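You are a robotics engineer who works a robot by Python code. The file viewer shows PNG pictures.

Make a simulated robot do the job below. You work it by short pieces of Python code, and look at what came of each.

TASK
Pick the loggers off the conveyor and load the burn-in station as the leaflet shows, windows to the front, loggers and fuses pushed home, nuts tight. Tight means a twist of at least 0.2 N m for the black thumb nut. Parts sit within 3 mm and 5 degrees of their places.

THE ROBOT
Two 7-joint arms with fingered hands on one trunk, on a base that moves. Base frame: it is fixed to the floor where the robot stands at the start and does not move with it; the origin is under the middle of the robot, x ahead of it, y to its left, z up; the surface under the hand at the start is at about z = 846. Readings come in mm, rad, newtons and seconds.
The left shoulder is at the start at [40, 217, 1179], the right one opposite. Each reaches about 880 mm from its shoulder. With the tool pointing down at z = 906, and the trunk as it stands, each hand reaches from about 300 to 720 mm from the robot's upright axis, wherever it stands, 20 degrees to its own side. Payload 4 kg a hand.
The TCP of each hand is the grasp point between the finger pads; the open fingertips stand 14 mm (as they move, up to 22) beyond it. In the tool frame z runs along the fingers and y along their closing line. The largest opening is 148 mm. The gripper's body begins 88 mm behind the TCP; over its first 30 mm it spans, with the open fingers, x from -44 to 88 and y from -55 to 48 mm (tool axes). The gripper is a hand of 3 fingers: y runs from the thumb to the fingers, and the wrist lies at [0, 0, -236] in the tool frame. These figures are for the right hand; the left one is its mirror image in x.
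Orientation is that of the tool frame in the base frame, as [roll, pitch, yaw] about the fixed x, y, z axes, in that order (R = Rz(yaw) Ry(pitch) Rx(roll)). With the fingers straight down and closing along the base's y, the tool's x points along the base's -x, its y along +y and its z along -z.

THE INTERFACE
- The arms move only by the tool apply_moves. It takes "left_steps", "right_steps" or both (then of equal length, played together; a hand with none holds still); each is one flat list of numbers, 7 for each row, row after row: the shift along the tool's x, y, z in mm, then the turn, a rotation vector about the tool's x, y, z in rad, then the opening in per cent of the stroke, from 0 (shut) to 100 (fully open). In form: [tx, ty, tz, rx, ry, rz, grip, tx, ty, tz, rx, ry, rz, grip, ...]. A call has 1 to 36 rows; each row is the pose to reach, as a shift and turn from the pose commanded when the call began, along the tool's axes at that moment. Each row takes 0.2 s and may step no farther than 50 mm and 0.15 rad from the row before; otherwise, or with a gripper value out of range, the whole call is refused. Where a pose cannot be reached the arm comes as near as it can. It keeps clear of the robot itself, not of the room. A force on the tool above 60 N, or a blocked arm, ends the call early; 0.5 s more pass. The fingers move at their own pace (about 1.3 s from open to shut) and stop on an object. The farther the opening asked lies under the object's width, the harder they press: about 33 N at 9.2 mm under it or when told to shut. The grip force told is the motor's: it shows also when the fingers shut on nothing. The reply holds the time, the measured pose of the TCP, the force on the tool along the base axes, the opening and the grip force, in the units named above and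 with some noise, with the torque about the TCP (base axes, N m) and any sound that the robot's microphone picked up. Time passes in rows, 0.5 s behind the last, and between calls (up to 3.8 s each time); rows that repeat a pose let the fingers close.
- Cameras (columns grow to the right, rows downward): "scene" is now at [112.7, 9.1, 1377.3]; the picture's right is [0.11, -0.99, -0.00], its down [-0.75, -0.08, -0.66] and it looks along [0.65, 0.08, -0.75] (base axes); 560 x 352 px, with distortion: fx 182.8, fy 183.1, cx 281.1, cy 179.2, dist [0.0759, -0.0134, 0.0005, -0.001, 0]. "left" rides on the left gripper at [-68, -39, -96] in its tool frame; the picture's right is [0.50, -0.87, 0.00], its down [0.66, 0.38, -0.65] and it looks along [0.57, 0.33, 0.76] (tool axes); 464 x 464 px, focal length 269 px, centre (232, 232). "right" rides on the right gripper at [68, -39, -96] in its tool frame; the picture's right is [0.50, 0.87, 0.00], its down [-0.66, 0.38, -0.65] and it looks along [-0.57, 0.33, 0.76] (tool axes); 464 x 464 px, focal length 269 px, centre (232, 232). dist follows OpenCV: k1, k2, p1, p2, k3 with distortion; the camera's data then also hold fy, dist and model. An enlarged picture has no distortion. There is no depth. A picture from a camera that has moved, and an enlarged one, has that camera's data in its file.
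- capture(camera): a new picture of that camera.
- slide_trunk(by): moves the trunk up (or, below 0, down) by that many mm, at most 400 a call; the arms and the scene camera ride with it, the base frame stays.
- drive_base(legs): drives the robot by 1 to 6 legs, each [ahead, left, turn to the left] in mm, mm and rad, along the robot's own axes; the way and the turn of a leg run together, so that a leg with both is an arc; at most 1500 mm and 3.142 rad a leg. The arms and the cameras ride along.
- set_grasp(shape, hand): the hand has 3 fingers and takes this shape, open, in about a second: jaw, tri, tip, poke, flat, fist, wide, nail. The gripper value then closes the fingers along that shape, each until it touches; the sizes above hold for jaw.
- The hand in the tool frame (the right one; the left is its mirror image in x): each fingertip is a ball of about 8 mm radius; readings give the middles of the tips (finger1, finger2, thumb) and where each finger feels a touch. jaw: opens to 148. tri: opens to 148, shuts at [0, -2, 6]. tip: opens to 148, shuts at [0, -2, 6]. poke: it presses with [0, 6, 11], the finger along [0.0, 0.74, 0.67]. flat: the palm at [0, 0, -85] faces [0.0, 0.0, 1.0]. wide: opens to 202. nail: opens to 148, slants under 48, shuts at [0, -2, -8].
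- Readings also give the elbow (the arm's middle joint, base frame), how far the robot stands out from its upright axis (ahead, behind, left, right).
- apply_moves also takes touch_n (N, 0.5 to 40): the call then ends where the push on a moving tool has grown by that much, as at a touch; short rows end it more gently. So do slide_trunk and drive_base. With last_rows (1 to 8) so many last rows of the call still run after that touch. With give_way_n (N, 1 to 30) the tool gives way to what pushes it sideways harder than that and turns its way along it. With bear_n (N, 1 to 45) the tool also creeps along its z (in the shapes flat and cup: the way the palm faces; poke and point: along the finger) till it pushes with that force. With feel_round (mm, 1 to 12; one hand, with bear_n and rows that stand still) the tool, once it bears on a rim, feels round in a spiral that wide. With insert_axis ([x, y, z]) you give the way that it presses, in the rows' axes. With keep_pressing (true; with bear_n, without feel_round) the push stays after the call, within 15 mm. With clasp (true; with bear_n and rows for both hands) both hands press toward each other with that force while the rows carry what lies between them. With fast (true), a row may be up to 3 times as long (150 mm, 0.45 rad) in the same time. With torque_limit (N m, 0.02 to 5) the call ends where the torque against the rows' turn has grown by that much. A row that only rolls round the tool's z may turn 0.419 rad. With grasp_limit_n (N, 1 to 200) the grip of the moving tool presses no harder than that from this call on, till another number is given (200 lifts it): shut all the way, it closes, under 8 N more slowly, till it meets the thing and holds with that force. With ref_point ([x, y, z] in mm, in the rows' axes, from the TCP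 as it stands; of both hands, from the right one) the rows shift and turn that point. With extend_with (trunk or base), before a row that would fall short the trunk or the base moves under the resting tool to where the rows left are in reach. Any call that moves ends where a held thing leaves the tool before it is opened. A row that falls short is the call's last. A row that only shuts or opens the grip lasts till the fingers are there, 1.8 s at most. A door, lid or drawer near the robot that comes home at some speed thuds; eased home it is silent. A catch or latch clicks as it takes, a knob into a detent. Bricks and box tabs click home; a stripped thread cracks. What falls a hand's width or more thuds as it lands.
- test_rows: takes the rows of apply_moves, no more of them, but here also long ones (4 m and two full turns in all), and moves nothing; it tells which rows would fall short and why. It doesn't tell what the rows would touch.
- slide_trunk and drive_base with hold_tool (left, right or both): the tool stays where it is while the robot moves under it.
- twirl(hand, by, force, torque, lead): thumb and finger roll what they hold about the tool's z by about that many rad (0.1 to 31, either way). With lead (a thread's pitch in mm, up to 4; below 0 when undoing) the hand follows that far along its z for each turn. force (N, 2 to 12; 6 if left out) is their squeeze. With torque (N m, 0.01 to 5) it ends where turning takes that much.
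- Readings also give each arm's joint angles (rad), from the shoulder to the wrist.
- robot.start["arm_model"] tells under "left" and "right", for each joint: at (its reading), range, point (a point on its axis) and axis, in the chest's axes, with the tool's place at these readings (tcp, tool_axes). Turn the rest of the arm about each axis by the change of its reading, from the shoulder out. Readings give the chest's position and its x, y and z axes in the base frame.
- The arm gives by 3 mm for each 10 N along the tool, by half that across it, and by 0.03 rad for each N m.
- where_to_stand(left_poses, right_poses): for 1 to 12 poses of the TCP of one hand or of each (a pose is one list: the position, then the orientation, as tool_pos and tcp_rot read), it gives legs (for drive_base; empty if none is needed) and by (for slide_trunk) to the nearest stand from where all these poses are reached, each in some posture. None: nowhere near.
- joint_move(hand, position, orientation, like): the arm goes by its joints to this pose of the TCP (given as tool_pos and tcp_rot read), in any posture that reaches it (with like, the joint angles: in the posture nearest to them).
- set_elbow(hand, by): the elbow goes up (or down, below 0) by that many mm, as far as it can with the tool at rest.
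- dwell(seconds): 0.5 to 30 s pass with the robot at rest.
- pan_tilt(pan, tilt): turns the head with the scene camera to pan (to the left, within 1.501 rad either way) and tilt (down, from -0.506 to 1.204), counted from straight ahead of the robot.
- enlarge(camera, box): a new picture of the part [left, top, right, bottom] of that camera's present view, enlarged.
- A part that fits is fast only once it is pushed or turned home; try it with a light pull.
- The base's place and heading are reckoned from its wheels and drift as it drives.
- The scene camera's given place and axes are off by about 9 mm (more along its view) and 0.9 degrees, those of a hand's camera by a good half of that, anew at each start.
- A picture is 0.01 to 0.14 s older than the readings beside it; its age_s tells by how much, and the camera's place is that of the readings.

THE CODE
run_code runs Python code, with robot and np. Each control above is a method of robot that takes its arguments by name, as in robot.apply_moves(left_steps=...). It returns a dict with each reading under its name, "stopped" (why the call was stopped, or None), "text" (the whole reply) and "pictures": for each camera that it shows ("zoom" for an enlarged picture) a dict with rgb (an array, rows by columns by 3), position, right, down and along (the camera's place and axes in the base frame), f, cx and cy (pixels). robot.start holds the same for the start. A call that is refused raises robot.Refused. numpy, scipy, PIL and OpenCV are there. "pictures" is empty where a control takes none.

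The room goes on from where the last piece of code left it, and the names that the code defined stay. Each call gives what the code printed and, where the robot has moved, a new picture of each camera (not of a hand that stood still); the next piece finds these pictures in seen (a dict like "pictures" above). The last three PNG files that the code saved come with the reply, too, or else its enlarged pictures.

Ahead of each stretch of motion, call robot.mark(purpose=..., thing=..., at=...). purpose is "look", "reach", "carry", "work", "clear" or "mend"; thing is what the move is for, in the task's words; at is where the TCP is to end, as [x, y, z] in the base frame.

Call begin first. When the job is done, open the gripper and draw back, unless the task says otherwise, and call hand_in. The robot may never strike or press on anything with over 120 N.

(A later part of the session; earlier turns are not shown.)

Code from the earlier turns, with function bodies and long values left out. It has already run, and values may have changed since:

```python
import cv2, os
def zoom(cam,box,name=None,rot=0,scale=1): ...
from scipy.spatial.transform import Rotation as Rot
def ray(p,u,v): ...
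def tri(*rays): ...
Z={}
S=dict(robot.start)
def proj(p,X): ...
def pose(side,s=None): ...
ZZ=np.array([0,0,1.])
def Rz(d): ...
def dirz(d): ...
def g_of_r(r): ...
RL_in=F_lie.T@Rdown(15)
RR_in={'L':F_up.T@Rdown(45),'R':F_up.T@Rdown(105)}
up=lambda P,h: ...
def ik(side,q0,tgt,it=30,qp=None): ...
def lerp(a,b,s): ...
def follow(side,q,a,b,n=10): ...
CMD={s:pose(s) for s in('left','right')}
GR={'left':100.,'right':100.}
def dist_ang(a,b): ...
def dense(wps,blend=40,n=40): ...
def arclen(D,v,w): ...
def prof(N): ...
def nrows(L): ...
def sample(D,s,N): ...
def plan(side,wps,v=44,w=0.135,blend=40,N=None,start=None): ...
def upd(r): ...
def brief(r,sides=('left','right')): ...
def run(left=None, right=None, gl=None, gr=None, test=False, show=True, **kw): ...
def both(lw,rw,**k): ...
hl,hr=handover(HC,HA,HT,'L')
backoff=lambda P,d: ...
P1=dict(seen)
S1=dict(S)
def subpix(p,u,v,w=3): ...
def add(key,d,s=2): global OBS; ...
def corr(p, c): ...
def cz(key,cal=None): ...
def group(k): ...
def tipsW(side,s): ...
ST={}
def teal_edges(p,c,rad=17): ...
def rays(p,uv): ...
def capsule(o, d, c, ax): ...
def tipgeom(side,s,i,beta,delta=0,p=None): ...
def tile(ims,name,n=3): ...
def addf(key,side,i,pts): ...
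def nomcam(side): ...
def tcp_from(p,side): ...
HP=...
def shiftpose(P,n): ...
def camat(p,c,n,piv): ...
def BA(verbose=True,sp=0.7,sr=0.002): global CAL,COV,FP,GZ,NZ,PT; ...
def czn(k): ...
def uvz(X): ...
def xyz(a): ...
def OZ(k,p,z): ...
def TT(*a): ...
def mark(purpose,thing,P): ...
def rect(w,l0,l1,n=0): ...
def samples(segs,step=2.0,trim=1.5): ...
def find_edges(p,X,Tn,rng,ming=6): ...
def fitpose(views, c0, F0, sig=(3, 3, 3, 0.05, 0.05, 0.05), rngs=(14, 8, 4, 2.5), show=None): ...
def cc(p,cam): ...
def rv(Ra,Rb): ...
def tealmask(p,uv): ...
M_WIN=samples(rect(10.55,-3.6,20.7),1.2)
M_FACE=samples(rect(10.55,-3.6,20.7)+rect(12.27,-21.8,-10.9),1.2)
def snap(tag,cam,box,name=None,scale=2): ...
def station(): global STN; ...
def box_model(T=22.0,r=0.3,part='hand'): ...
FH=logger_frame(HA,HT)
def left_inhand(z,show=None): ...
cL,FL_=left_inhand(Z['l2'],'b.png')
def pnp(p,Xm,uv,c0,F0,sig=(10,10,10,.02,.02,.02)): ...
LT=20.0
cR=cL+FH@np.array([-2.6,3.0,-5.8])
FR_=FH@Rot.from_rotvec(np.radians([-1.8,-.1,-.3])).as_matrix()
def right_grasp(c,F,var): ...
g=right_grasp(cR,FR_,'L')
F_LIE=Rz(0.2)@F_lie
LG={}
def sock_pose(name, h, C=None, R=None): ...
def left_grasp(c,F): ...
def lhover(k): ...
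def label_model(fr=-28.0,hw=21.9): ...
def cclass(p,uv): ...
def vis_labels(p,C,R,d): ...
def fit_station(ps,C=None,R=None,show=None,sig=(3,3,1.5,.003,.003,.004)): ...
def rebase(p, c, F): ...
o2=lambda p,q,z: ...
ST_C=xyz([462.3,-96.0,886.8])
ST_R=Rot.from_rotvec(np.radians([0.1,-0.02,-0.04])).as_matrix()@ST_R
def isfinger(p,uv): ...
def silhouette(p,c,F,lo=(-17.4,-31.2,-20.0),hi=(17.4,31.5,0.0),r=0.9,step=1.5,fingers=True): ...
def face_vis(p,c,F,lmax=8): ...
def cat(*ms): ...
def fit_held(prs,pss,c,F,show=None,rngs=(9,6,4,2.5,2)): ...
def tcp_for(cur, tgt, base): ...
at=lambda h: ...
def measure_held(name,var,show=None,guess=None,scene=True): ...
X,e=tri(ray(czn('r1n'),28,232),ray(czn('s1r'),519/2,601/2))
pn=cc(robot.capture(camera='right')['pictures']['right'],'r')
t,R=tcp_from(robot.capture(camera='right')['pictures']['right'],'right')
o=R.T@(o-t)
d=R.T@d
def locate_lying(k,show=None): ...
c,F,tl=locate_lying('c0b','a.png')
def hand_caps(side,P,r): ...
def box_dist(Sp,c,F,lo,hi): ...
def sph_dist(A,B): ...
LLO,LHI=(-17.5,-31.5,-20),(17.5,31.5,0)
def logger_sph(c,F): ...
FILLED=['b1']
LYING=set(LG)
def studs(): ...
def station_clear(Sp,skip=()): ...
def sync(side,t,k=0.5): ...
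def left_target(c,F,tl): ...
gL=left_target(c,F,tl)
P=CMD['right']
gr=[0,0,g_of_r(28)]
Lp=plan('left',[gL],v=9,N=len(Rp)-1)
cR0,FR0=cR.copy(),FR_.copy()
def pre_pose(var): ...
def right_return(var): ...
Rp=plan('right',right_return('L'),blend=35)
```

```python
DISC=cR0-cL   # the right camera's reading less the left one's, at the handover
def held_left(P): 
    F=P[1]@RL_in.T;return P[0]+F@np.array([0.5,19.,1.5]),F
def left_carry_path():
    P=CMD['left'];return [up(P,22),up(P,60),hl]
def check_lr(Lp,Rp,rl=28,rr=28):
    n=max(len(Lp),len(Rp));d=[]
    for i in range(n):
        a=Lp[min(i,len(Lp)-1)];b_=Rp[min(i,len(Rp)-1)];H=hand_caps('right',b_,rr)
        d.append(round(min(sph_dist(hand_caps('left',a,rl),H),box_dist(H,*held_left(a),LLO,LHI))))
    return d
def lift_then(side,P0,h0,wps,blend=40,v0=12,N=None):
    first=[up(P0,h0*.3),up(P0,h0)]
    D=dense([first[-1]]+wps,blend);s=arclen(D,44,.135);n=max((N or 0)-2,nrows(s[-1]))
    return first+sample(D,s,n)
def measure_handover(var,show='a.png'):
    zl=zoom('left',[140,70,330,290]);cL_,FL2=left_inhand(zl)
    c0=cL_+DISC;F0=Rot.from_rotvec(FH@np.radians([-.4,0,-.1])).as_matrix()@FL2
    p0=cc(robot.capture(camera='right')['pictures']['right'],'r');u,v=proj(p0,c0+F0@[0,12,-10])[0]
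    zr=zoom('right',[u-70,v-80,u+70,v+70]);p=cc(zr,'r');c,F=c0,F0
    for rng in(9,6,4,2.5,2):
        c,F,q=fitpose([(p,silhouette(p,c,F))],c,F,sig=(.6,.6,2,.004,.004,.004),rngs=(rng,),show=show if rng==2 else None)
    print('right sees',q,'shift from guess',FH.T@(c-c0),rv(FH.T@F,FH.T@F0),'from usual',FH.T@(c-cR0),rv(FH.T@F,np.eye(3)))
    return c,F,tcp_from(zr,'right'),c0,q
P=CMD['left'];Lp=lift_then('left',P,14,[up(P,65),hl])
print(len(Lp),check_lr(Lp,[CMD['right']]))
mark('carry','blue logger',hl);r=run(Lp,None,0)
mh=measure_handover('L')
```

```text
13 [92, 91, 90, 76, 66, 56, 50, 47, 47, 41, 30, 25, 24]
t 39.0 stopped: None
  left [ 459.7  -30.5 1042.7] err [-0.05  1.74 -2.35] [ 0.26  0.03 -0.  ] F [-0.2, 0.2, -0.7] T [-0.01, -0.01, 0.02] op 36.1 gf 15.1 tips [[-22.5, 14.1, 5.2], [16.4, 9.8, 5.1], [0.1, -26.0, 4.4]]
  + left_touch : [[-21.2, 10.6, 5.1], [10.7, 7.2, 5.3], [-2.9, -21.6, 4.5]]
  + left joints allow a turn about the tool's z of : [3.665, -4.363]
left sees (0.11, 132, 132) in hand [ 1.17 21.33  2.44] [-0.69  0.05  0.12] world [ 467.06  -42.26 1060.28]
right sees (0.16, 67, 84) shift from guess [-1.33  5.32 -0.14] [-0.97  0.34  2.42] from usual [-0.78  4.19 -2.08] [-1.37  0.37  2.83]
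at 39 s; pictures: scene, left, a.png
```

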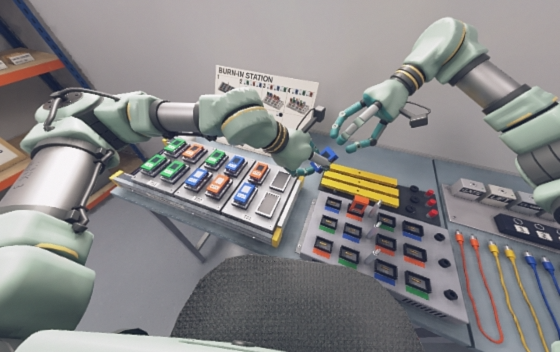

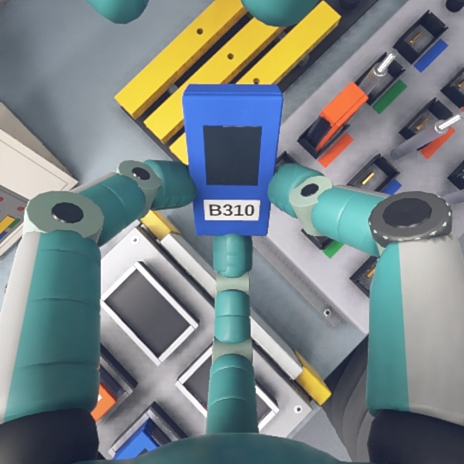

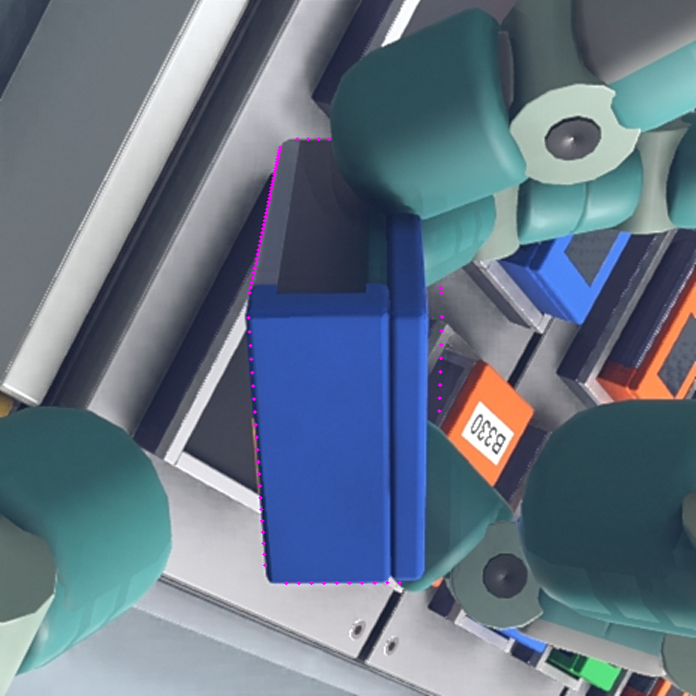

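```python
def colourness(p,col):
    im=cv2.GaussianBlur(p['rgb'].astype(np.float32),(0,0),0.7);R_,G_,B_=im[...,0],im[...,1],im[...,2];s=im.sum(2)+30
    m={'O':(R_-np.maximum(G_,B_))/s,'G':(G_-np.maximum(R_,B_))/s,'B':(B_-np.maximum(R_,G_))/s}[col]
    lo,hi={'O':(.04,.25),'G':(.02,.12),'B':(.07,.2)}[col]
    q=dict(p);q['f32']=np.repeat((np.clip((m-lo)/(hi-lo),0,1)*100)[...,None],3,2).astype(np.float32);return q
def sil_views(p,c,F,col):
    P,Tn=silhouette(p,c,F,hi=(17.4,31.5,-0.35));colr=(P[:,1]>25)|(P[:,2]>-3)
    return [(colourness(p,col),(P[colr],Tn[colr])),(p,(P[~colr],Tn[~colr]))]
def measure_handover(var,col,show='a.png'):
    zl=zoom('left',[140,70,330,290]);cL_,FL2=left_inhand(zl)
    c0=cL_+DISC;F0=Rot.from_rotvec(FH@np.radians([-.4,0,-.1])).as_matrix()@FL2
    p0=cc(robot.capture(camera='right')['pictures']['right'],'r');u,v=proj(p0,c0+F0@[0,12,-10])[0]
    zr=zoom('right',[u-70,v-80,u+70,v+70]);p=cc(zr,'r')
    c,F,q=fitpose(sil_views(p,c0,F0,col)[:1],c0,F0,sig=(.3,.3,2,.001,.001,.001),rngs=(16,9,5))
    c,F,q=fitpose(sil_views(p,c,F,col),c,F,sig=(.4,.4,1,.002,.002,.002),rngs=(4,2.5),show=show)
    print('right sees',q,'shift from guess',FH.T@(c-c0),rv(FH.T@F,FH.T@F0),'from usual',FH.T@(c-cR0),rv(FH.T@F,np.eye(3)))
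    return c,F,tcp_from(zr,'right'),c0,q
mh=measure_handover('L','B')
```

```text
left sees (0.11, 132, 132) in hand [ 1.17 21.33  2.44] [-0.69  0.05  0.13] world [ 467.06  -42.26 1060.27]
right sees (0.25, 73, 89) shift from guess [ 0.88  0.75 -0.39] [-1.35 -0.67  0.04] from usual [ 1.43 -0.38 -2.33] [-1.76 -0.63  0.45]
at 39 s; pictures: a.png
```

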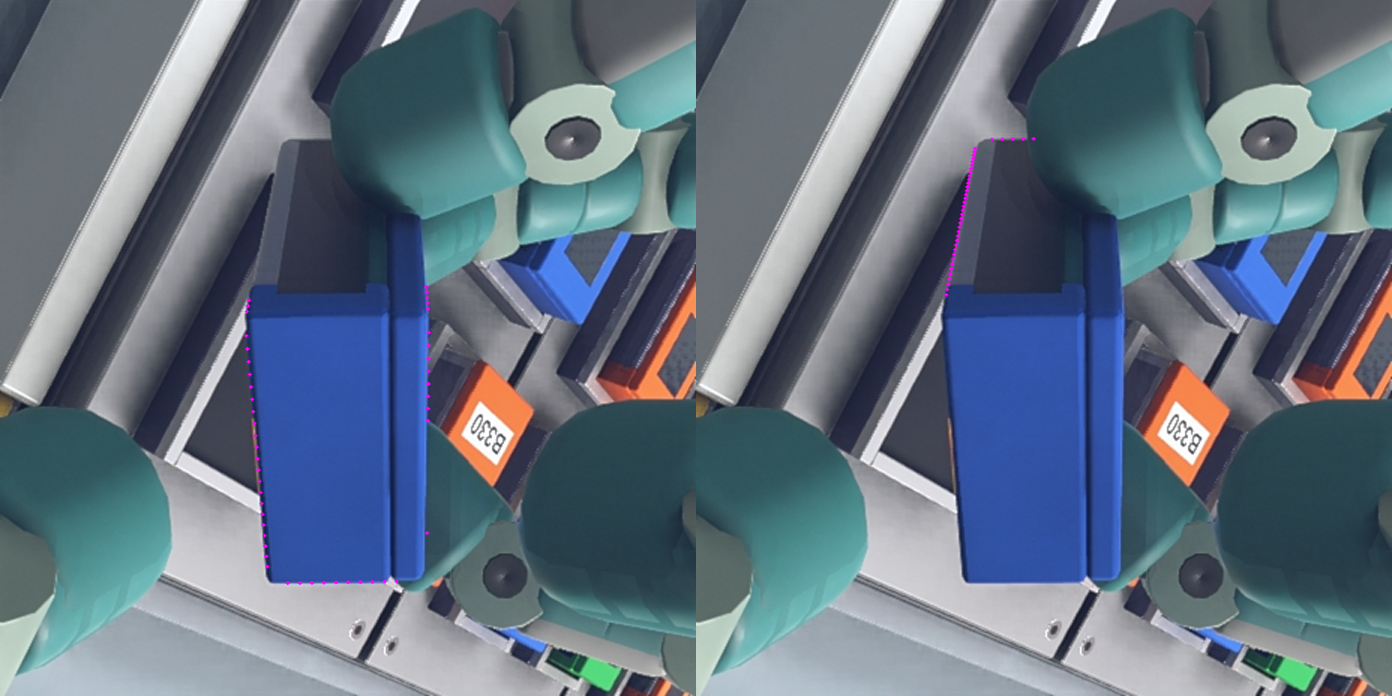

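```python
print('shelf joint',tri(ray(czn('r1n'),331,326),ray(cc(robot.start['pictures']['scene'],'s'),112,123)))
def take(mh,var,thing):
    c,F,tr,c0,q=mh;meas=sync('right',tr[0])
    c=c0+0.7*(c-c0)
    g=right_grasp(c+(meas-tr[0]),F,var)
    Rp=plan('right',[backoff(g,20),g],v=15,blend=12)
    mark('reach',thing,g)
    r=run(None,Rp+[g],None,[GR['right']]*len(Rp)+[0])
    print('left F',S['left_ft_force'],S['left_gripper_force'])
    return r
r=take(mh,'L','blue logger')
```

```text
shelf joint (array([ 791.19,  718.68, 1012.24]), [125.78481759653175, 125.78481759653181])
t 42.6 stopped: None
  right [ 488.1  -68.7 1069.6] err [ 1.67  1.22 -1.17] [-0.01  0.44  0.25] F [-0.8, 2.9, -0.2] T [0.02, -0.01, -0.01] op 23.5 gf 25.0 tips [[13.9, 9.5, 5.0], [-13.9, 8.1, 4.3], [0.6, -16.5, 5.0]]
  + left_touch : [[-20.9, 9.4, 5.2], [10.3, 6.5, 5.1], [-3.0, -21.7, 4.9]]
  + right_touch : [[11.8, 4.7, 4.3], [-9.8, 6.1, 4.0], [1.6, -12.7, 5.3]]
  + right joints allow a turn about the tool's z of : [1.222, -4.712]
left F [2.2, -2.9, 0.9] 15.4
at 43 s; pictures: scene, right
```

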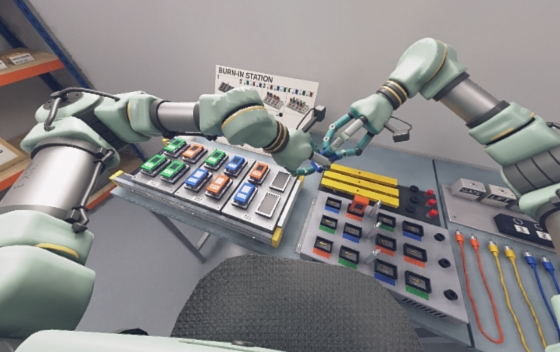

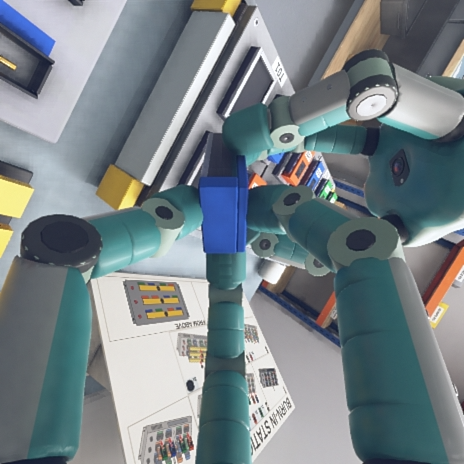

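```python
LYING.discard('c0b')
def held_right(P,var):
    F=P[1]@RR_in[var].T;return P[0]-F@np.array([4.9 if var=='L' else -4.9,29.5,-LT/2]),F
def sock_hover(name,var,h=26):
    c,F=sock_pose(name,h);return c+F@np.array([4.9 if var=='L' else -4.9,29.5,-LT/2]),F@RR_in[var]
def deliver(name,var,thing,nxt,go=True,lend=None):
    PL,PR=CMD['left'],CMD['right']
    lb=backoff(PL,30)
    if nxt: lh=lhover(nxt);lw=[backoff(PL,55),(np.r_[lh[0][:2],1065],lh[1]),lh]
    else: lw=[backoff(PL,55),lend]
    Lp=[PL,PL,backoff(PL,8),backoff(PL,24)]+plan('left',lw,blend=[25,50],start=backoff(PL,24))
    gs=sock_hover(name,var);via=(np.r_[gs[0][:2],1072],gs[1])
    Rp=[PR]*4+plan('right',[via,gs],blend=30)
    d=[];d2=[]
    for i in range(len(Rp)):
        a=Lp[min(i,len(Lp)-1)];H=hand_caps('left',a,36);lg=held_right(Rp[i],var)
        d.append(round(min(box_dist(H,*lg,LLO,LHI),sph_dist(H,hand_caps('right',Rp[i],17)))))
        d2.append(round(station_clear(np.r_[logger_sph(*lg),hand_caps('right',Rp[i],17)])))
    print(len(Lp),len(Rp),'left clearance',d,'station clearance',d2)
    rt=run(Lp,Rp,g_of_r(36),0,test=True)
    if go and 'every row' in rt['text'] and min(d2)>8:
        mark('carry',thing,gs);return run(Lp,Rp,g_of_r(36),0)
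r=deliver('b0','L','blue logger','c4f')
m=measure_held('b0','L',show='a.png');lc=locate_lying('c4f','b.png')
```

```text
17 16 left clearance [4, 4, 5, 16, 31, 54, 87, 126, 172, 202, 233, 268, 308, 353, 384, 385] station clearance [118, 118, 118, 118, 120, 117, 106, 97, 89, 81, 73, 65, 54, 31, 31, 31]
every row is in reach
t 48.4 stopped: None
  left [463.1 408.3 999.7] err [-0.3  -0.51 -0.61] [-0.12 -0.33 -0.1 ] F [-0.8, 1.2, 0.5] T [0.0, -0.01, 0.01] op 56.0 gf 0.1 tips [[-31.8, 18.8, 6.0], [30.8, 18.0, 5.4], [0.3, -35.6, 5.9]]
  right [ 451.3 -103.4  974.4] err [ 0.9  -0.05  0.6 ] [-0.36  0.41  0.04] F [-0.4, -0.4, -0.2] T [-0.01, -0.01, 0.0] op 23.5 gf 24.8 tips [[14.2, 7.3, 4.4], [-14.5, 6.9, 3.5], [-0.1, -17.9, 4.9]]
  + right_touch : [[12.2, 3.2, 4.8], [-8.4, 4.7, 3.4], [1.8, -13.8, 4.8]]
  + left joints allow a turn about the tool's z of : [1.745, -4.887]
  + right joints allow a turn about the tool's z of : [1.92, -4.712]
b0 fits (0.1, 95, 104) (0.1, 267, 267) (0.31, 182, 212) 
 foot [ 0.57  0.18 27.82] tilt [1.43 0.33 0.3 ] in hand [-0.66  1.6  -0.88] [-0.08 -0.26  1.98] station [463.66 -96.28 887.31]
c4f (0.12, 128, 132) found [359.09 515.97 957.72] off [0.78 1.09 1.72] [-0.24 -1.11 -0.05] tcp [462.61 409.39 997.95] reading [463.1, 408.3, 999.7]
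at 48 s; pictures: scene, right, left, a.png, b.png
```

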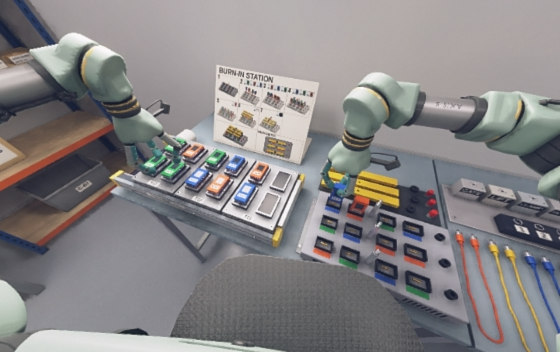

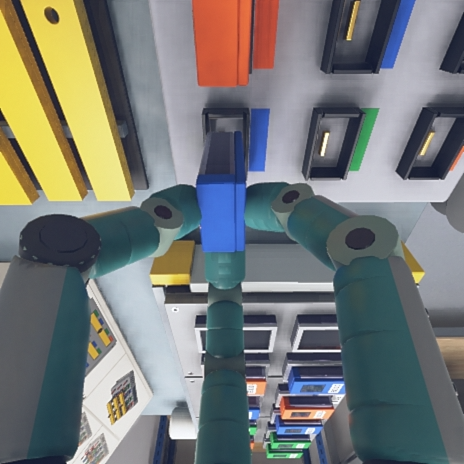

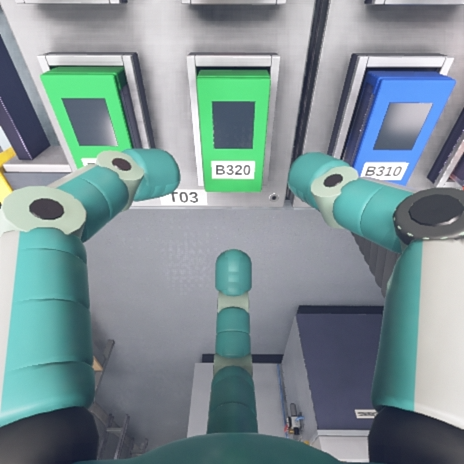

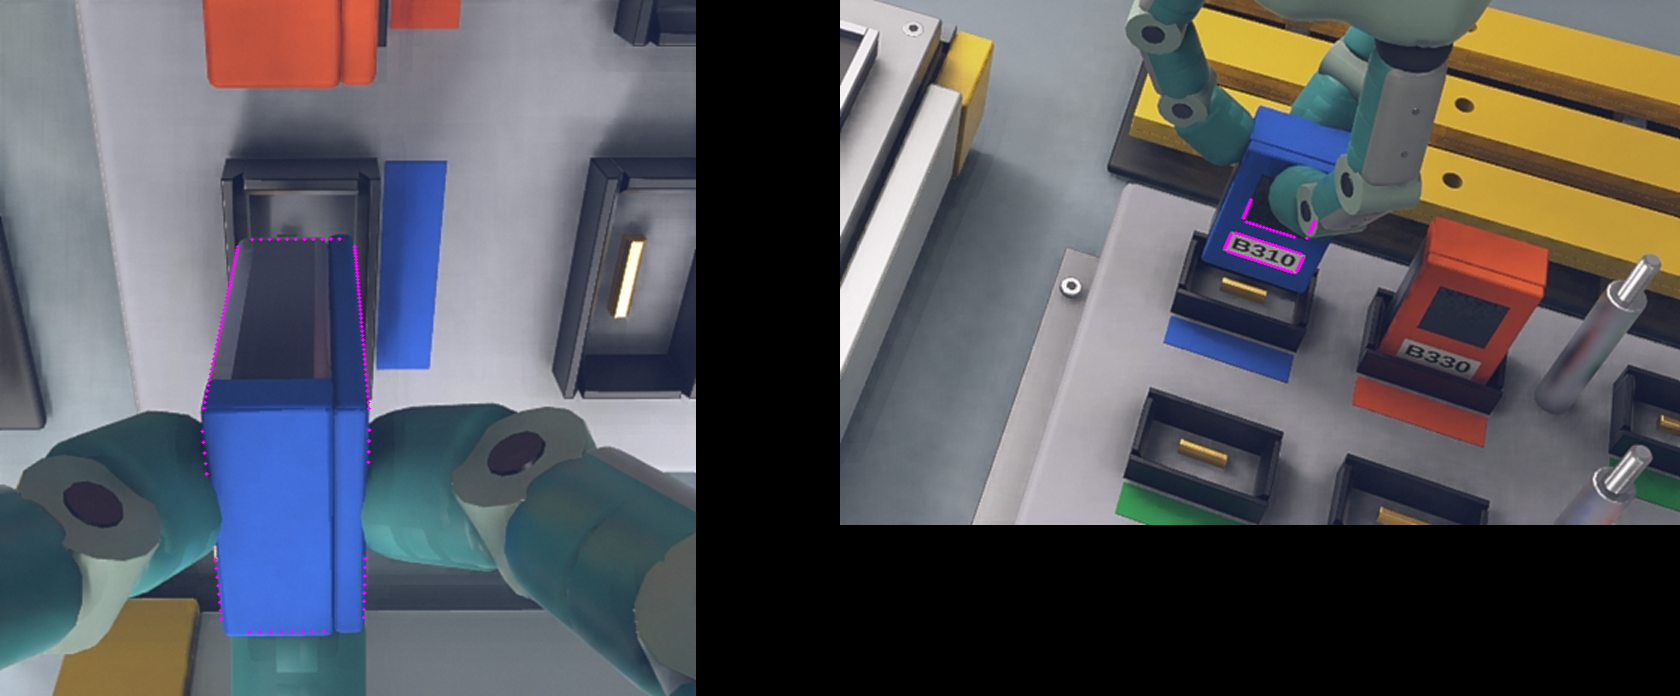

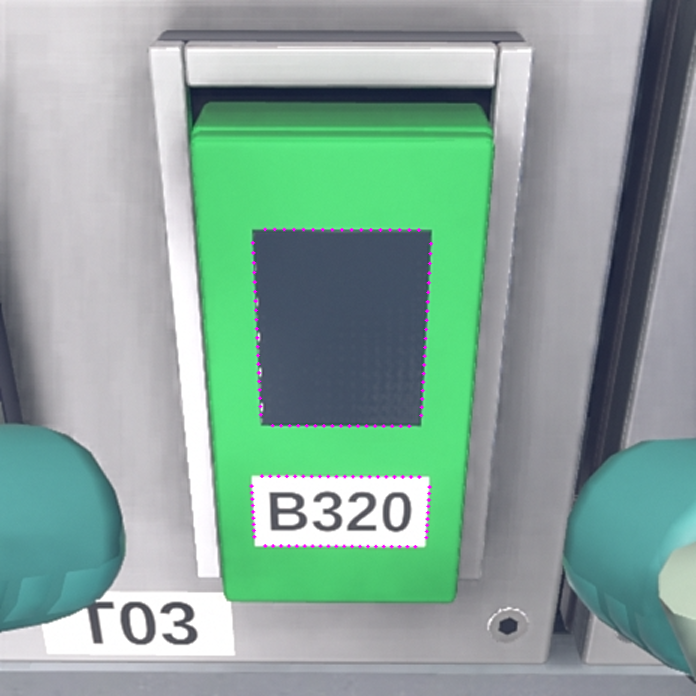

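```python
def insert(m,name,thing,lc=None):
    meas=sync('right',m['tcp'][0])
    # relative move: what the picture shows, added to the commanded pose
    base=(CMD['right'][0]+0*meas,CMD['right'][1]);off=CMD['right'][0]-m['tcp'][0]
    cur=(m['cur'][0]+off,m['cur'][1])
    def at(h):
        c,F=sock_pose(name,h,m['cs'],m['Fs']);return tcp_for(cur,(c+off,F),base)
    Rp=[at(h) for h in(23,18.5,14.5,11,7.5,4.5,2,0,-2,-4,-6,-7.5,-8.5)]
    Lp=gl=None
    if lc is not None:
        gL=left_target(*lc);Lp=[lerp(CMD['left'],gL,s) for s in np.linspace(0,1,10)[1:]];gl=[g_of_r(36)]*8+[0]
    mark('work',thing,at(1.2))
    r=run(Lp,Rp,gl,0,touch_n=10,show=False)
    if not r['stopped']: brief(r,['right'])
    if lc is not None: CMD['left']=gL
    if r['stopped']: CMD['right']=(pose('right')[0],Rp[-1][1])
    print('height of foot by the arm',(pose('right')[0]-at(0)[0]),'heard',r.get('heard'))
    return r
r=insert(m,'b0','blue logger',lc)
m2=measure_held('b0','L',show='a.png')
```

```text
t 51.3 stopped: stopped in row 12 (right hand): the force on the tool changed by as much as was asked; the commanded pose now lies on the row's line, as far along as the tool got
  left [461.8 408.8 955.7] err [-1.02 -0.31 -0.3 ] [-0.15 -0.22 -0.05] F [-1.4, 0.3, -0.1] T [0.0, 0.0, 0.01] op 38.7 gf 1.6 tips [[-24.3, 15.0, 5.6], [18.0, 10.1, 6.2], [-0.4, -30.0, 5.9]]
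  right [ 451.  -100.4  947.3] err [0.51 1.52 9.56] [-0.48  0.23  0.41] F [-0.7, 0.1, 2.3] T [-0.04, -0.05, 0.02] op 23.4 gf 24.7 tips [[14.2, 7.3, 4.4], [-14.5, 6.9, 3.5], [-0.1, -17.9, 4.9]]
  + left_touch : [None, [11.7, 7.2, 6.3], None]
  + right_touch : [[12.3, 3.3, 4.8], [-9.0, 5.1, 3.6], [1.6, -13.9, 5.1]]
  + left joints allow a turn about the tool's z of : [1.745, -4.712]
  + right joints allow a turn about the tool's z of : [1.92, -4.712]
  + heard : snap
  + stopped in row 12 (right hand) : the force on the tool changed by as much as was asked; the commanded pose now lies on the row's line, as far along as the tool got
height of foot by the arm [0.52 1.53 1.06] heard snap
b0 fits (0.11, 78, 84) (0.08, 284, 284) (0.35, 159, 213) 
 foot [ 0.39 -0.46  1.14] tilt [-0.91 -0.72 -0.08] in hand [-0.78  0.46 -1.17] [-0.16  0.09  1.01] station [462.67 -95.77 886.37]
at 51 s; pictures: scene, right, left, a.png
```

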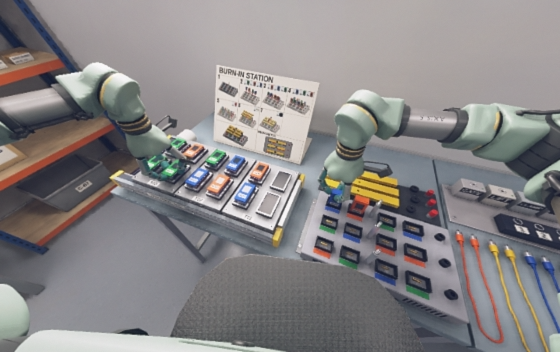

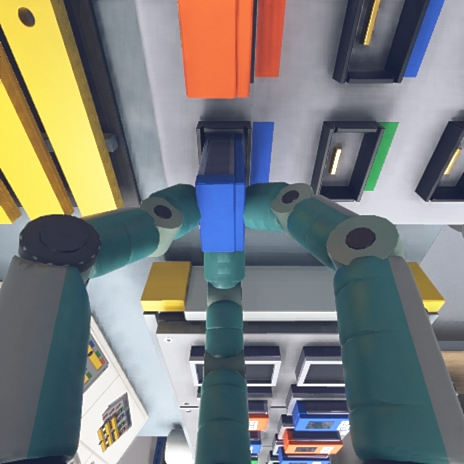

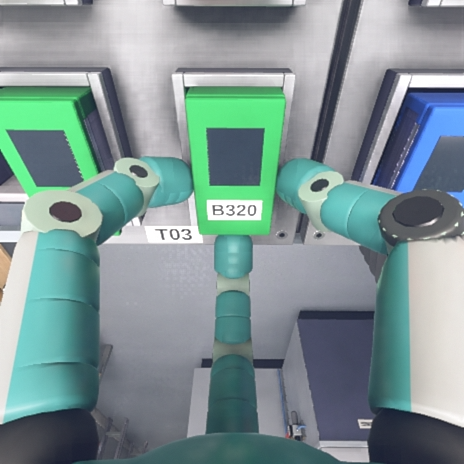

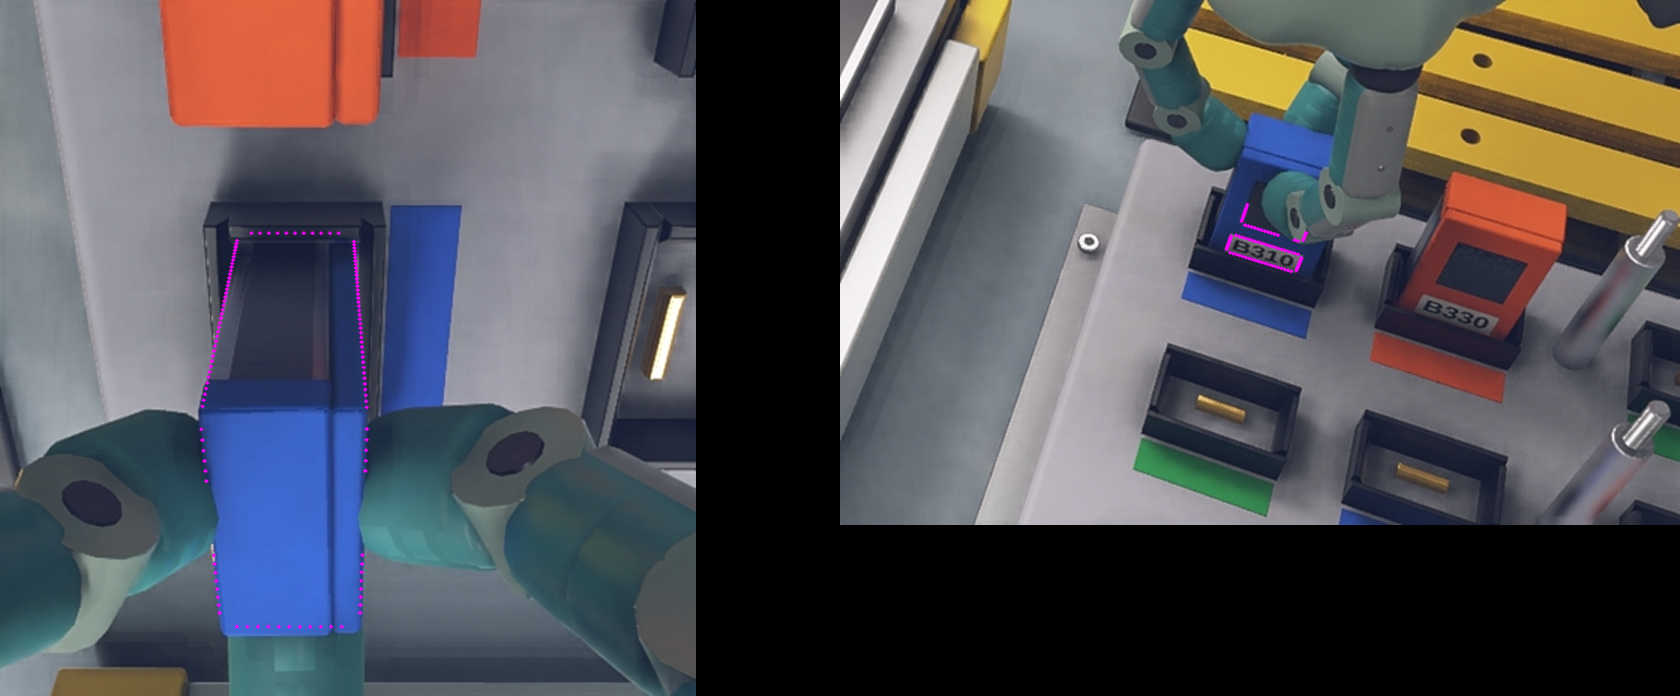

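```python
def fetch(var,thing,k,wait=7,go=True):
    PR=CMD['right'];PL=CMD['left']
    Lp=[PL]*wait+lift_then('left',PL,14,[up(PL,75),hl],blend=45)
    R1=[PR,PR,PR,up(PR,6),up(PR,22)]
    n=len(Lp)-len(R1)-3
    Rp=R1+plan('right',[(np.r_[PR[0][:2],1035],PR[1]),pre_pose(var)],blend=35,start=R1[-1],N=min(n,13))
    d=check_lr(Lp,Rp);d2=[round(station_clear(hand_caps('right',p_,28))) for p_ in Rp]
    others=[min([box_dist(np.r_[logger_sph(*held_left(p_)),hand_caps('left',p_,28)],LG[j],F_LIE,LLO,LHI) for j in LYING if j!=k]+[99]) for p_ in Lp]
    print(len(Lp),len(Rp),'hands',d[-8:],'station',d2[:9],'lying',np.round(others[wait-1:]).astype(int).tolist())
    rt=run(Lp,Rp,0,g_of_r(28),test=True)
    if go and 'every row' in rt['text'] and min(d)>8:
        mark('carry',thing,hl);r=run(Lp,Rp,0,g_of_r(28));LYING.discard(k);return r
FILLED.append('b0')
r=fetch('R','green logger','c4f')
mh=measure_handover('R','G')
```

```text
23 18 hands [220, 187, 152, 112, 75, 45, 29, 23] station [5, 5, 5, 5, 10, 18, 38, 62, 74] lying [20, 21, 25, 31, 50, 60, 58, 58, 57, 57, 57, 56, 65, 85, 99, 99, 99]
every row is in reach
t 58.0 stopped: None
  left [ 458.1  -33.1 1046. ] err [-1.65 -0.86  0.95] [-0.01 -0.17  0.26] F [-0.9, 0.0, 0.0] T [-0.03, 0.01, -0.01] op 37.2 gf 14.5 tips [[-21.6, 13.5, 4.9], [13.5, 7.7, 3.9], [-0.3, -27.2, 4.5]]
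  right [ 489.8  -98.  1096.8] err [-0.35 -0.75 -0.2 ] [-0.26  0.59  0.23] F [0.9, 0.0, 0.1] T [0.07, -0.03, 0.03] op 39.6 gf 0.1 tips [[23.1, 13.1, 6.4], [-23.9, 12.6, 5.9], [0.0, -28.2, 6.1]]
  + left_touch : [[-20.0, 9.1, 5.0], [9.6, 6.2, 4.5], [-2.2, -23.2, 5.0]]
  + left joints allow a turn about the tool's z of : [3.665, -4.363]
  + right joints allow a turn about the tool's z of : [2.269, -3.665]
left sees (0.15, 62, 132) in hand [-0.06 19.33  2.23] [ 0.1  -0.07  0.24] world [ 463.67  -43.81 1062.07]
right sees (0.26, 43, 103) shift from guess [3.05 0.65 0.26] [-0.06 -0.01 -0.25] from usual [-0.11  0.55 -0.16] [ 0.69 -0.34 -0.03]
at 58 s; pictures: scene, right, left, a.png
```

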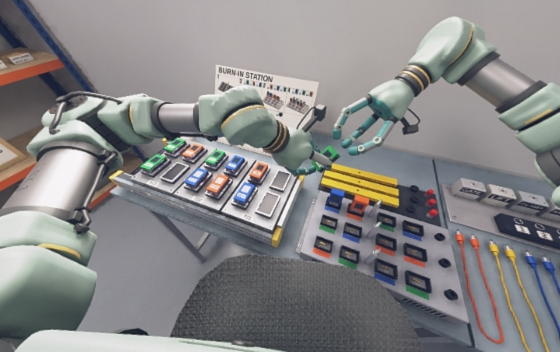

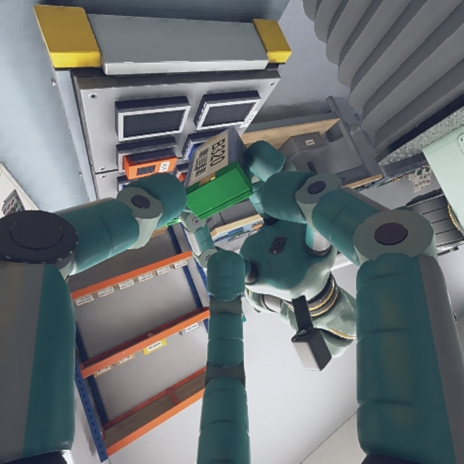

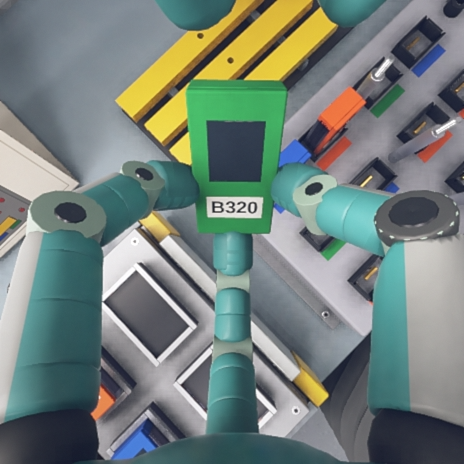

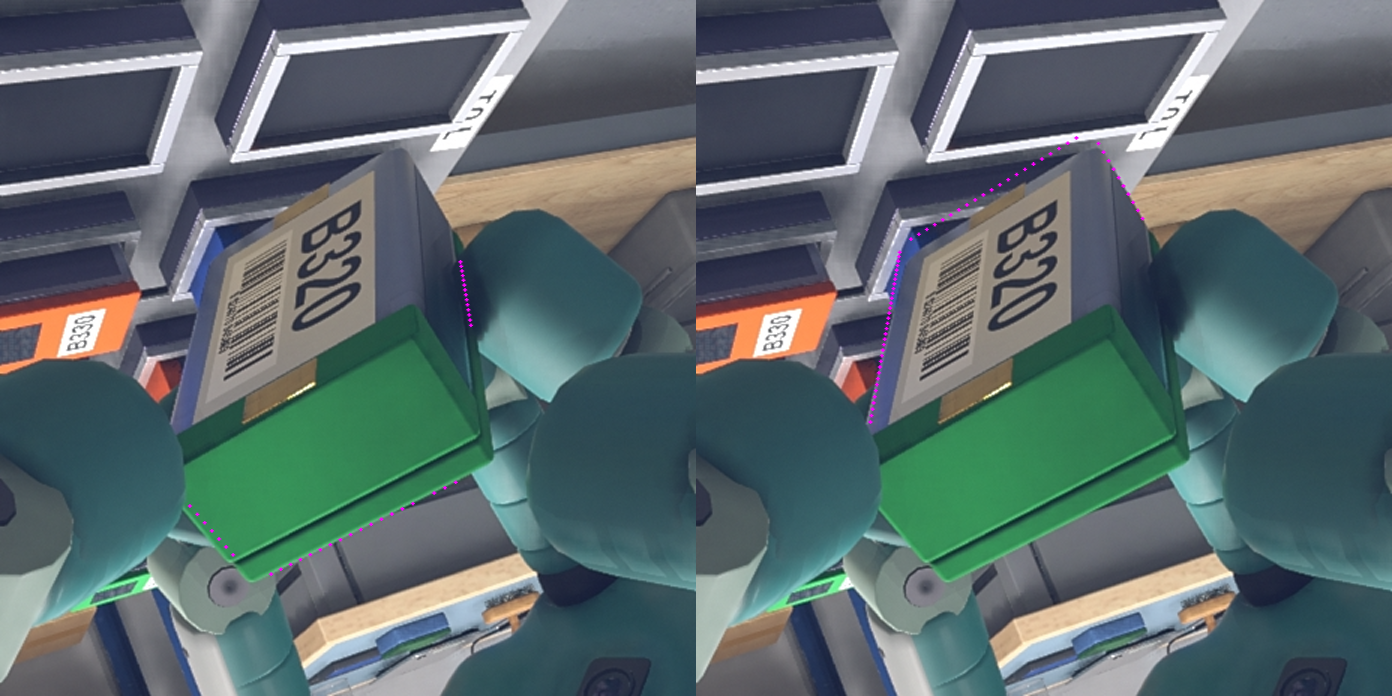

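```python
def left_inhand(z,show=None):
    p=cc(z,'l');t,R=tcp_from(z,'left');F0=R@RL_in.T;best=None
    for dl in(20.5,23,18,25.5):
        for dw in(0.5,-1.5,2.5):
            c,F,q=fitpose([(p,M_WIN)],t+F0@np.array([dw,dl,2.5]),F0,sig=(2,2,1,.01,.01,.02),rngs=(14,7,3))
            c,F,q=fitpose([(p,M_FACE)],c,F,rngs=(3,2))
            if best is None or q[1]>best[2][1]: best=(c,F,q)
            if best[2][1]>125: break
        if best[2][1]>125: break
    c,F,q=best;print('left sees',q,'in hand',F0.T@(c-t),rv(F0.T@F,np.eye(3)),'world',c)
    return c,F
DISCV={'L':DISC.copy(),'R':DISC.copy()}
def measure_handover(var,col,show='a.png'):
    zl=zoom('left',[140,60,330,290]);cL_,FL2=left_inhand(zl)
    c0=cL_+DISCV[var];F0=Rot.from_rotvec(FH@np.radians([-.4,0,-.1])).as_matrix()@FL2
    p0=cc(robot.capture(camera='right')['pictures']['right'],'r');u,v=proj(p0,c0+F0@[0,12,-10])[0]
    zr=zoom('right',[u-70,v-80,u+70,v+70]);p=cc(zr,'r');best=None
    for d in([0,0,0],[1.5,0,0],[-1.5,0,0],[0,0,1.5],[0,0,-1.5]):
        c1=c0+FH@np.array(d,float)
        c,F,q=fitpose(sil_views(p,c1,F0,col)[:1],c1,F0,sig=(.5,.3,1,.001,.001,.001),rngs=(12,7,4))
        c,F,q=fitpose(sil_views(p,c,F,col),c,F,sig=(.4,.4,1,.002,.002,.002),rngs=(4,2.5))
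        if best is None or q[1]>best[2][1]+3: best=(c,F,q)
    c,F,q=best;c,F,q=fitpose(sil_views(p,c,F,col),c,F,sig=(.2,.2,.2,.001,.001,.001),rngs=(2.5,),show=show)
    print('right sees',q,'shift from guess',FH.T@(c-c0),rv(FH.T@F,FH.T@F0),'from usual',FH.T@(c-cR0),rv(FH.T@F,np.eye(3)))
    return c,F,tcp_from(zr,'right'),c0,q
mh=measure_handover('R','G')
```

```text
left sees (0.11, 132, 132) in hand [-0.1  22.89  2.24] [-1.49 -0.02  0.23] world [ 464.9   -45.99 1064.6 ]
right sees (0.07, 55, 96) shift from guess [-1.7  -0.08 -0.4 ] [-0.67 -0.43 -0.68] from usual [-4.89  3.37 -0.8 ] [-1.51 -0.7  -0.48]
at 58 s; pictures: a.png
```

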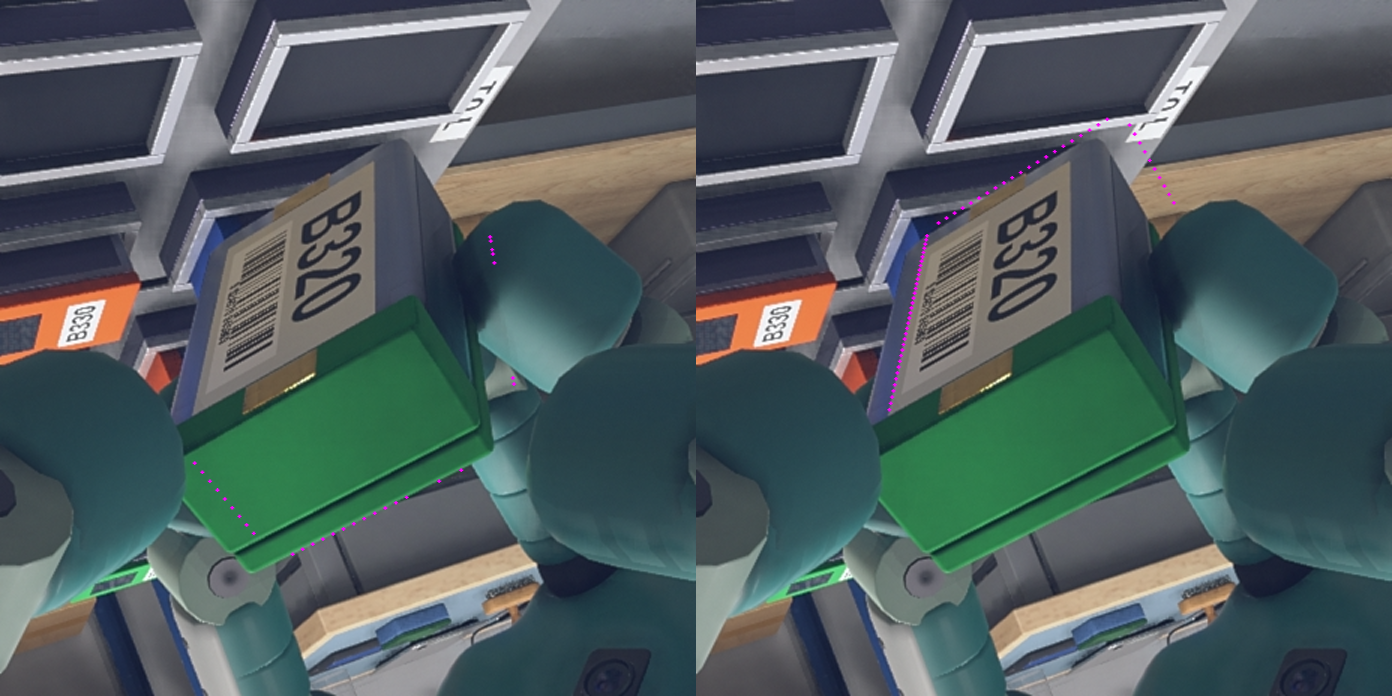

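```python
c0=mh[3];zl=zoom('left',[140,60,330,290]);cL_,FL2=left_inhand(zl);F0=Rot.from_rotvec(FH@np.radians([-.4,0,-.1])).as_matrix()@FL2
p0=cc(robot.capture(camera='right')['pictures']['right'],'r');u,v=proj(p0,c0+F0@[0,12,-10])[0]
zr=zoom('right',[u-70,v-80,u+70,v+70]);p=cc(zr,'r')
c,F,e=pnp(p,[(-17.3,31.3,-.5),(17.3,31.3,-.5),(-17.2,31.3,-19.8),(-17.1,-31,-19.8),(17.1,-31,-19.8)],np.array([(493,448),(247,574),(416,326),(399,138),(208,251)])/1.5,c0,F0,sig=(10,10,10,.005,.005,.005))
print(e.round(1),FH.T@(c-c0),rv(FH.T@F,FH.T@F0))
c,F,q=fitpose(sil_views(p,c,F,'G'),c,F,sig=(.4,.4,1,.002,.002,.002),rngs=(4,2.5),show='a.png');print(q,FH.T@(c-c0),rv(FH.T@F,FH.T@F0))
print(mh[2][0],S['right_tool_pos'],CMD['right'][0],'|',tcp_from(zl,'left')[0],S['left_tool_pos'])
```

```text
left sees (0.11, 132, 132) in hand [-0.1  22.89  2.24] [-1.48 -0.01  0.23] world [ 464.9   -45.99 1064.6 ]
[ 0.   3.5  3.6 -0.7 -2.4 -0.3 -1.5 -1.5  0.5 -1.6] [ 3.52 -2.34  1.  ] [-1.04  0.44  0.56]
(0.25, 71, 98) [ 3.08 -0.71  0.35] [-1.15 -0.4  -0.88]
[ 489.35  -97.95 1097.25] [489.8, -98.0, 1096.8] [ 490.15  -97.25 1097.  ] | [ 457.69  -33.38 1046.77] [458.1, -33.1, 1046.0]
at 58 s; pictures: a.png
```

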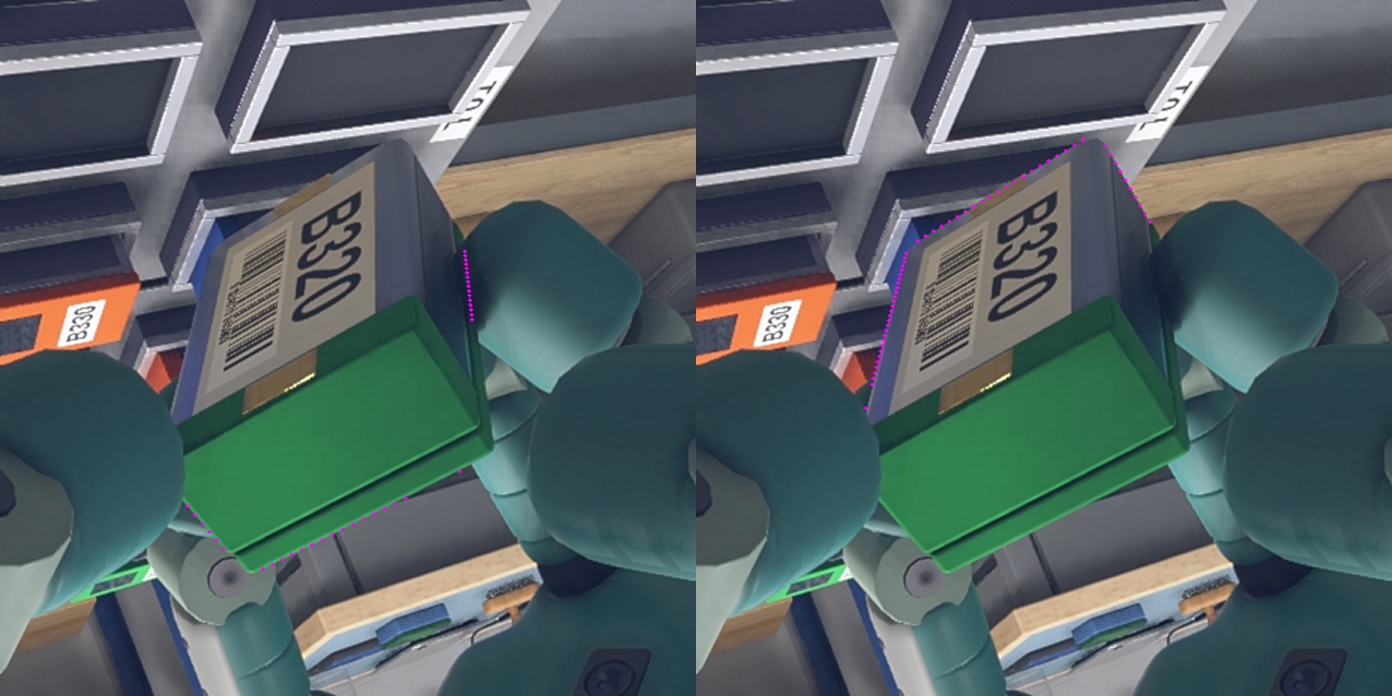

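```python
DISCV['R']=DISC+FH@[2.5,-.5,.4];DISCV['L']=DISC+FH@[.8,0,0]
F=Rot.from_rotvec(np.radians(rv(F,F0))*.5).as_matrix()@F0
r=take((c,F,mh[2],c,q),'R','green logger')
```

```text
t 61.0 stopped: None
  right [ 476.4  -77.8 1071.3] err [-1.58 -1.46 -2.89] [-0.19  0.26 -0.08] F [-2.5, 0.3, -0.3] T [0.01, 0.05, 0.02] op 20.7 gf 24.6 tips [[13.5, 8.0, 4.9], [-15.2, 10.1, 4.8], [0.4, -16.1, 5.2]]
  + left_touch : [[-20.2, 9.5, 5.1], [10.2, 5.2, 4.3], [-2.4, -23.4, 5.8]]
  + right_touch : [[10.4, 6.7, 4.6], [-13.0, 5.6, 5.1], [-2.3, -12.0, 5.3]]
  + right joints allow a turn about the tool's z of : [2.094, -3.84]
left F [1.8, 0.4, -0.7] 15.3
at 61 s; pictures: scene, right
```

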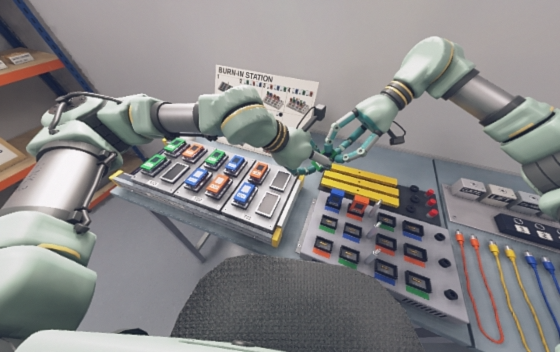

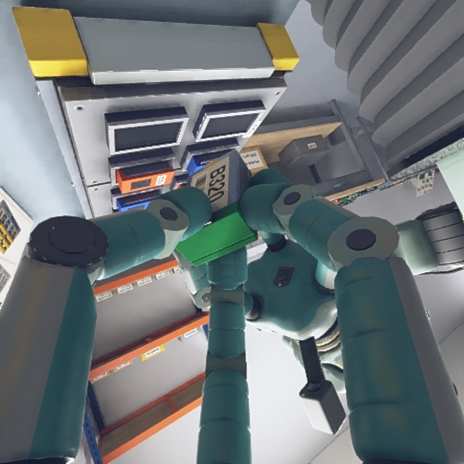

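```python
r=deliver('b2','R','green logger','c1f')
m=measure_held('b2','R',show='a.png');lc=locate_lying('c1f','b.png')
```

```text
16 17 left clearance [3, 3, 3, 14, 30, 60, 85, 116, 144, 170, 201, 234, 271, 307, 309, 309, 308] station clearance [84, 84, 84, 84, 79, 72, 68, 65, 63, 56, 44, 44, 43, 32, 20, 20, 20]
every row is in reach
t 66.4 stopped: None
  left [ 400.9  165.  1001.2] err [0.3  1.05 0.89] [ 0.04 -0.29 -0.21] F [0.5, -0.2, 0.3] T [0.03, 0.01, -0.02] op 57.2 gf 0.0 tips [[-32.3, 17.6, 6.0], [30.9, 18.0, 5.4], [0.5, -35.9, 6.8]]
  right [ 409.  -259.1  974.4] err [-0.74 -1.21  0.88] [-0.03  0.19  0.03] F [-0.7, -0.4, -0.3] T [0.02, -0.02, 0.0] op 20.2 gf 25.2 tips [[13.0, 7.5, 5.3], [-16.4, 8.6, 4.9], [0.4, -16.1, 5.2]]
  + right_touch : [[9.3, 4.5, 5.2], [-12.8, 5.6, 5.1], [-1.3, -12.2, 4.5]]
  + left joints allow a turn about the tool's z of : [2.618, -4.014]
  + right joints allow a turn about the tool's z of : [3.316, -3.316]
b2 fits (0.14, 73, 80) (0.09, 285, 292) (0.2, 75, 134) 
 foot [-0.67  1.47 24.43] tilt [ 0.41 -0.21 -0.58] in hand [ 1.48 -1.08 -0.44] [0.27 0.66 0.43] station [461.37 -96.06 887.54]
c1f (0.14, 122, 132) found [361.77 263.25 960.01] off [0.75 1.15 4.  ] [-0.03 -0.24 -0.16] tcp [ 400.53  164.73 1002.39] reading [400.9, 165.0, 1001.2]
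at 66 s; pictures: scene, right, left, a.png, b.png
```

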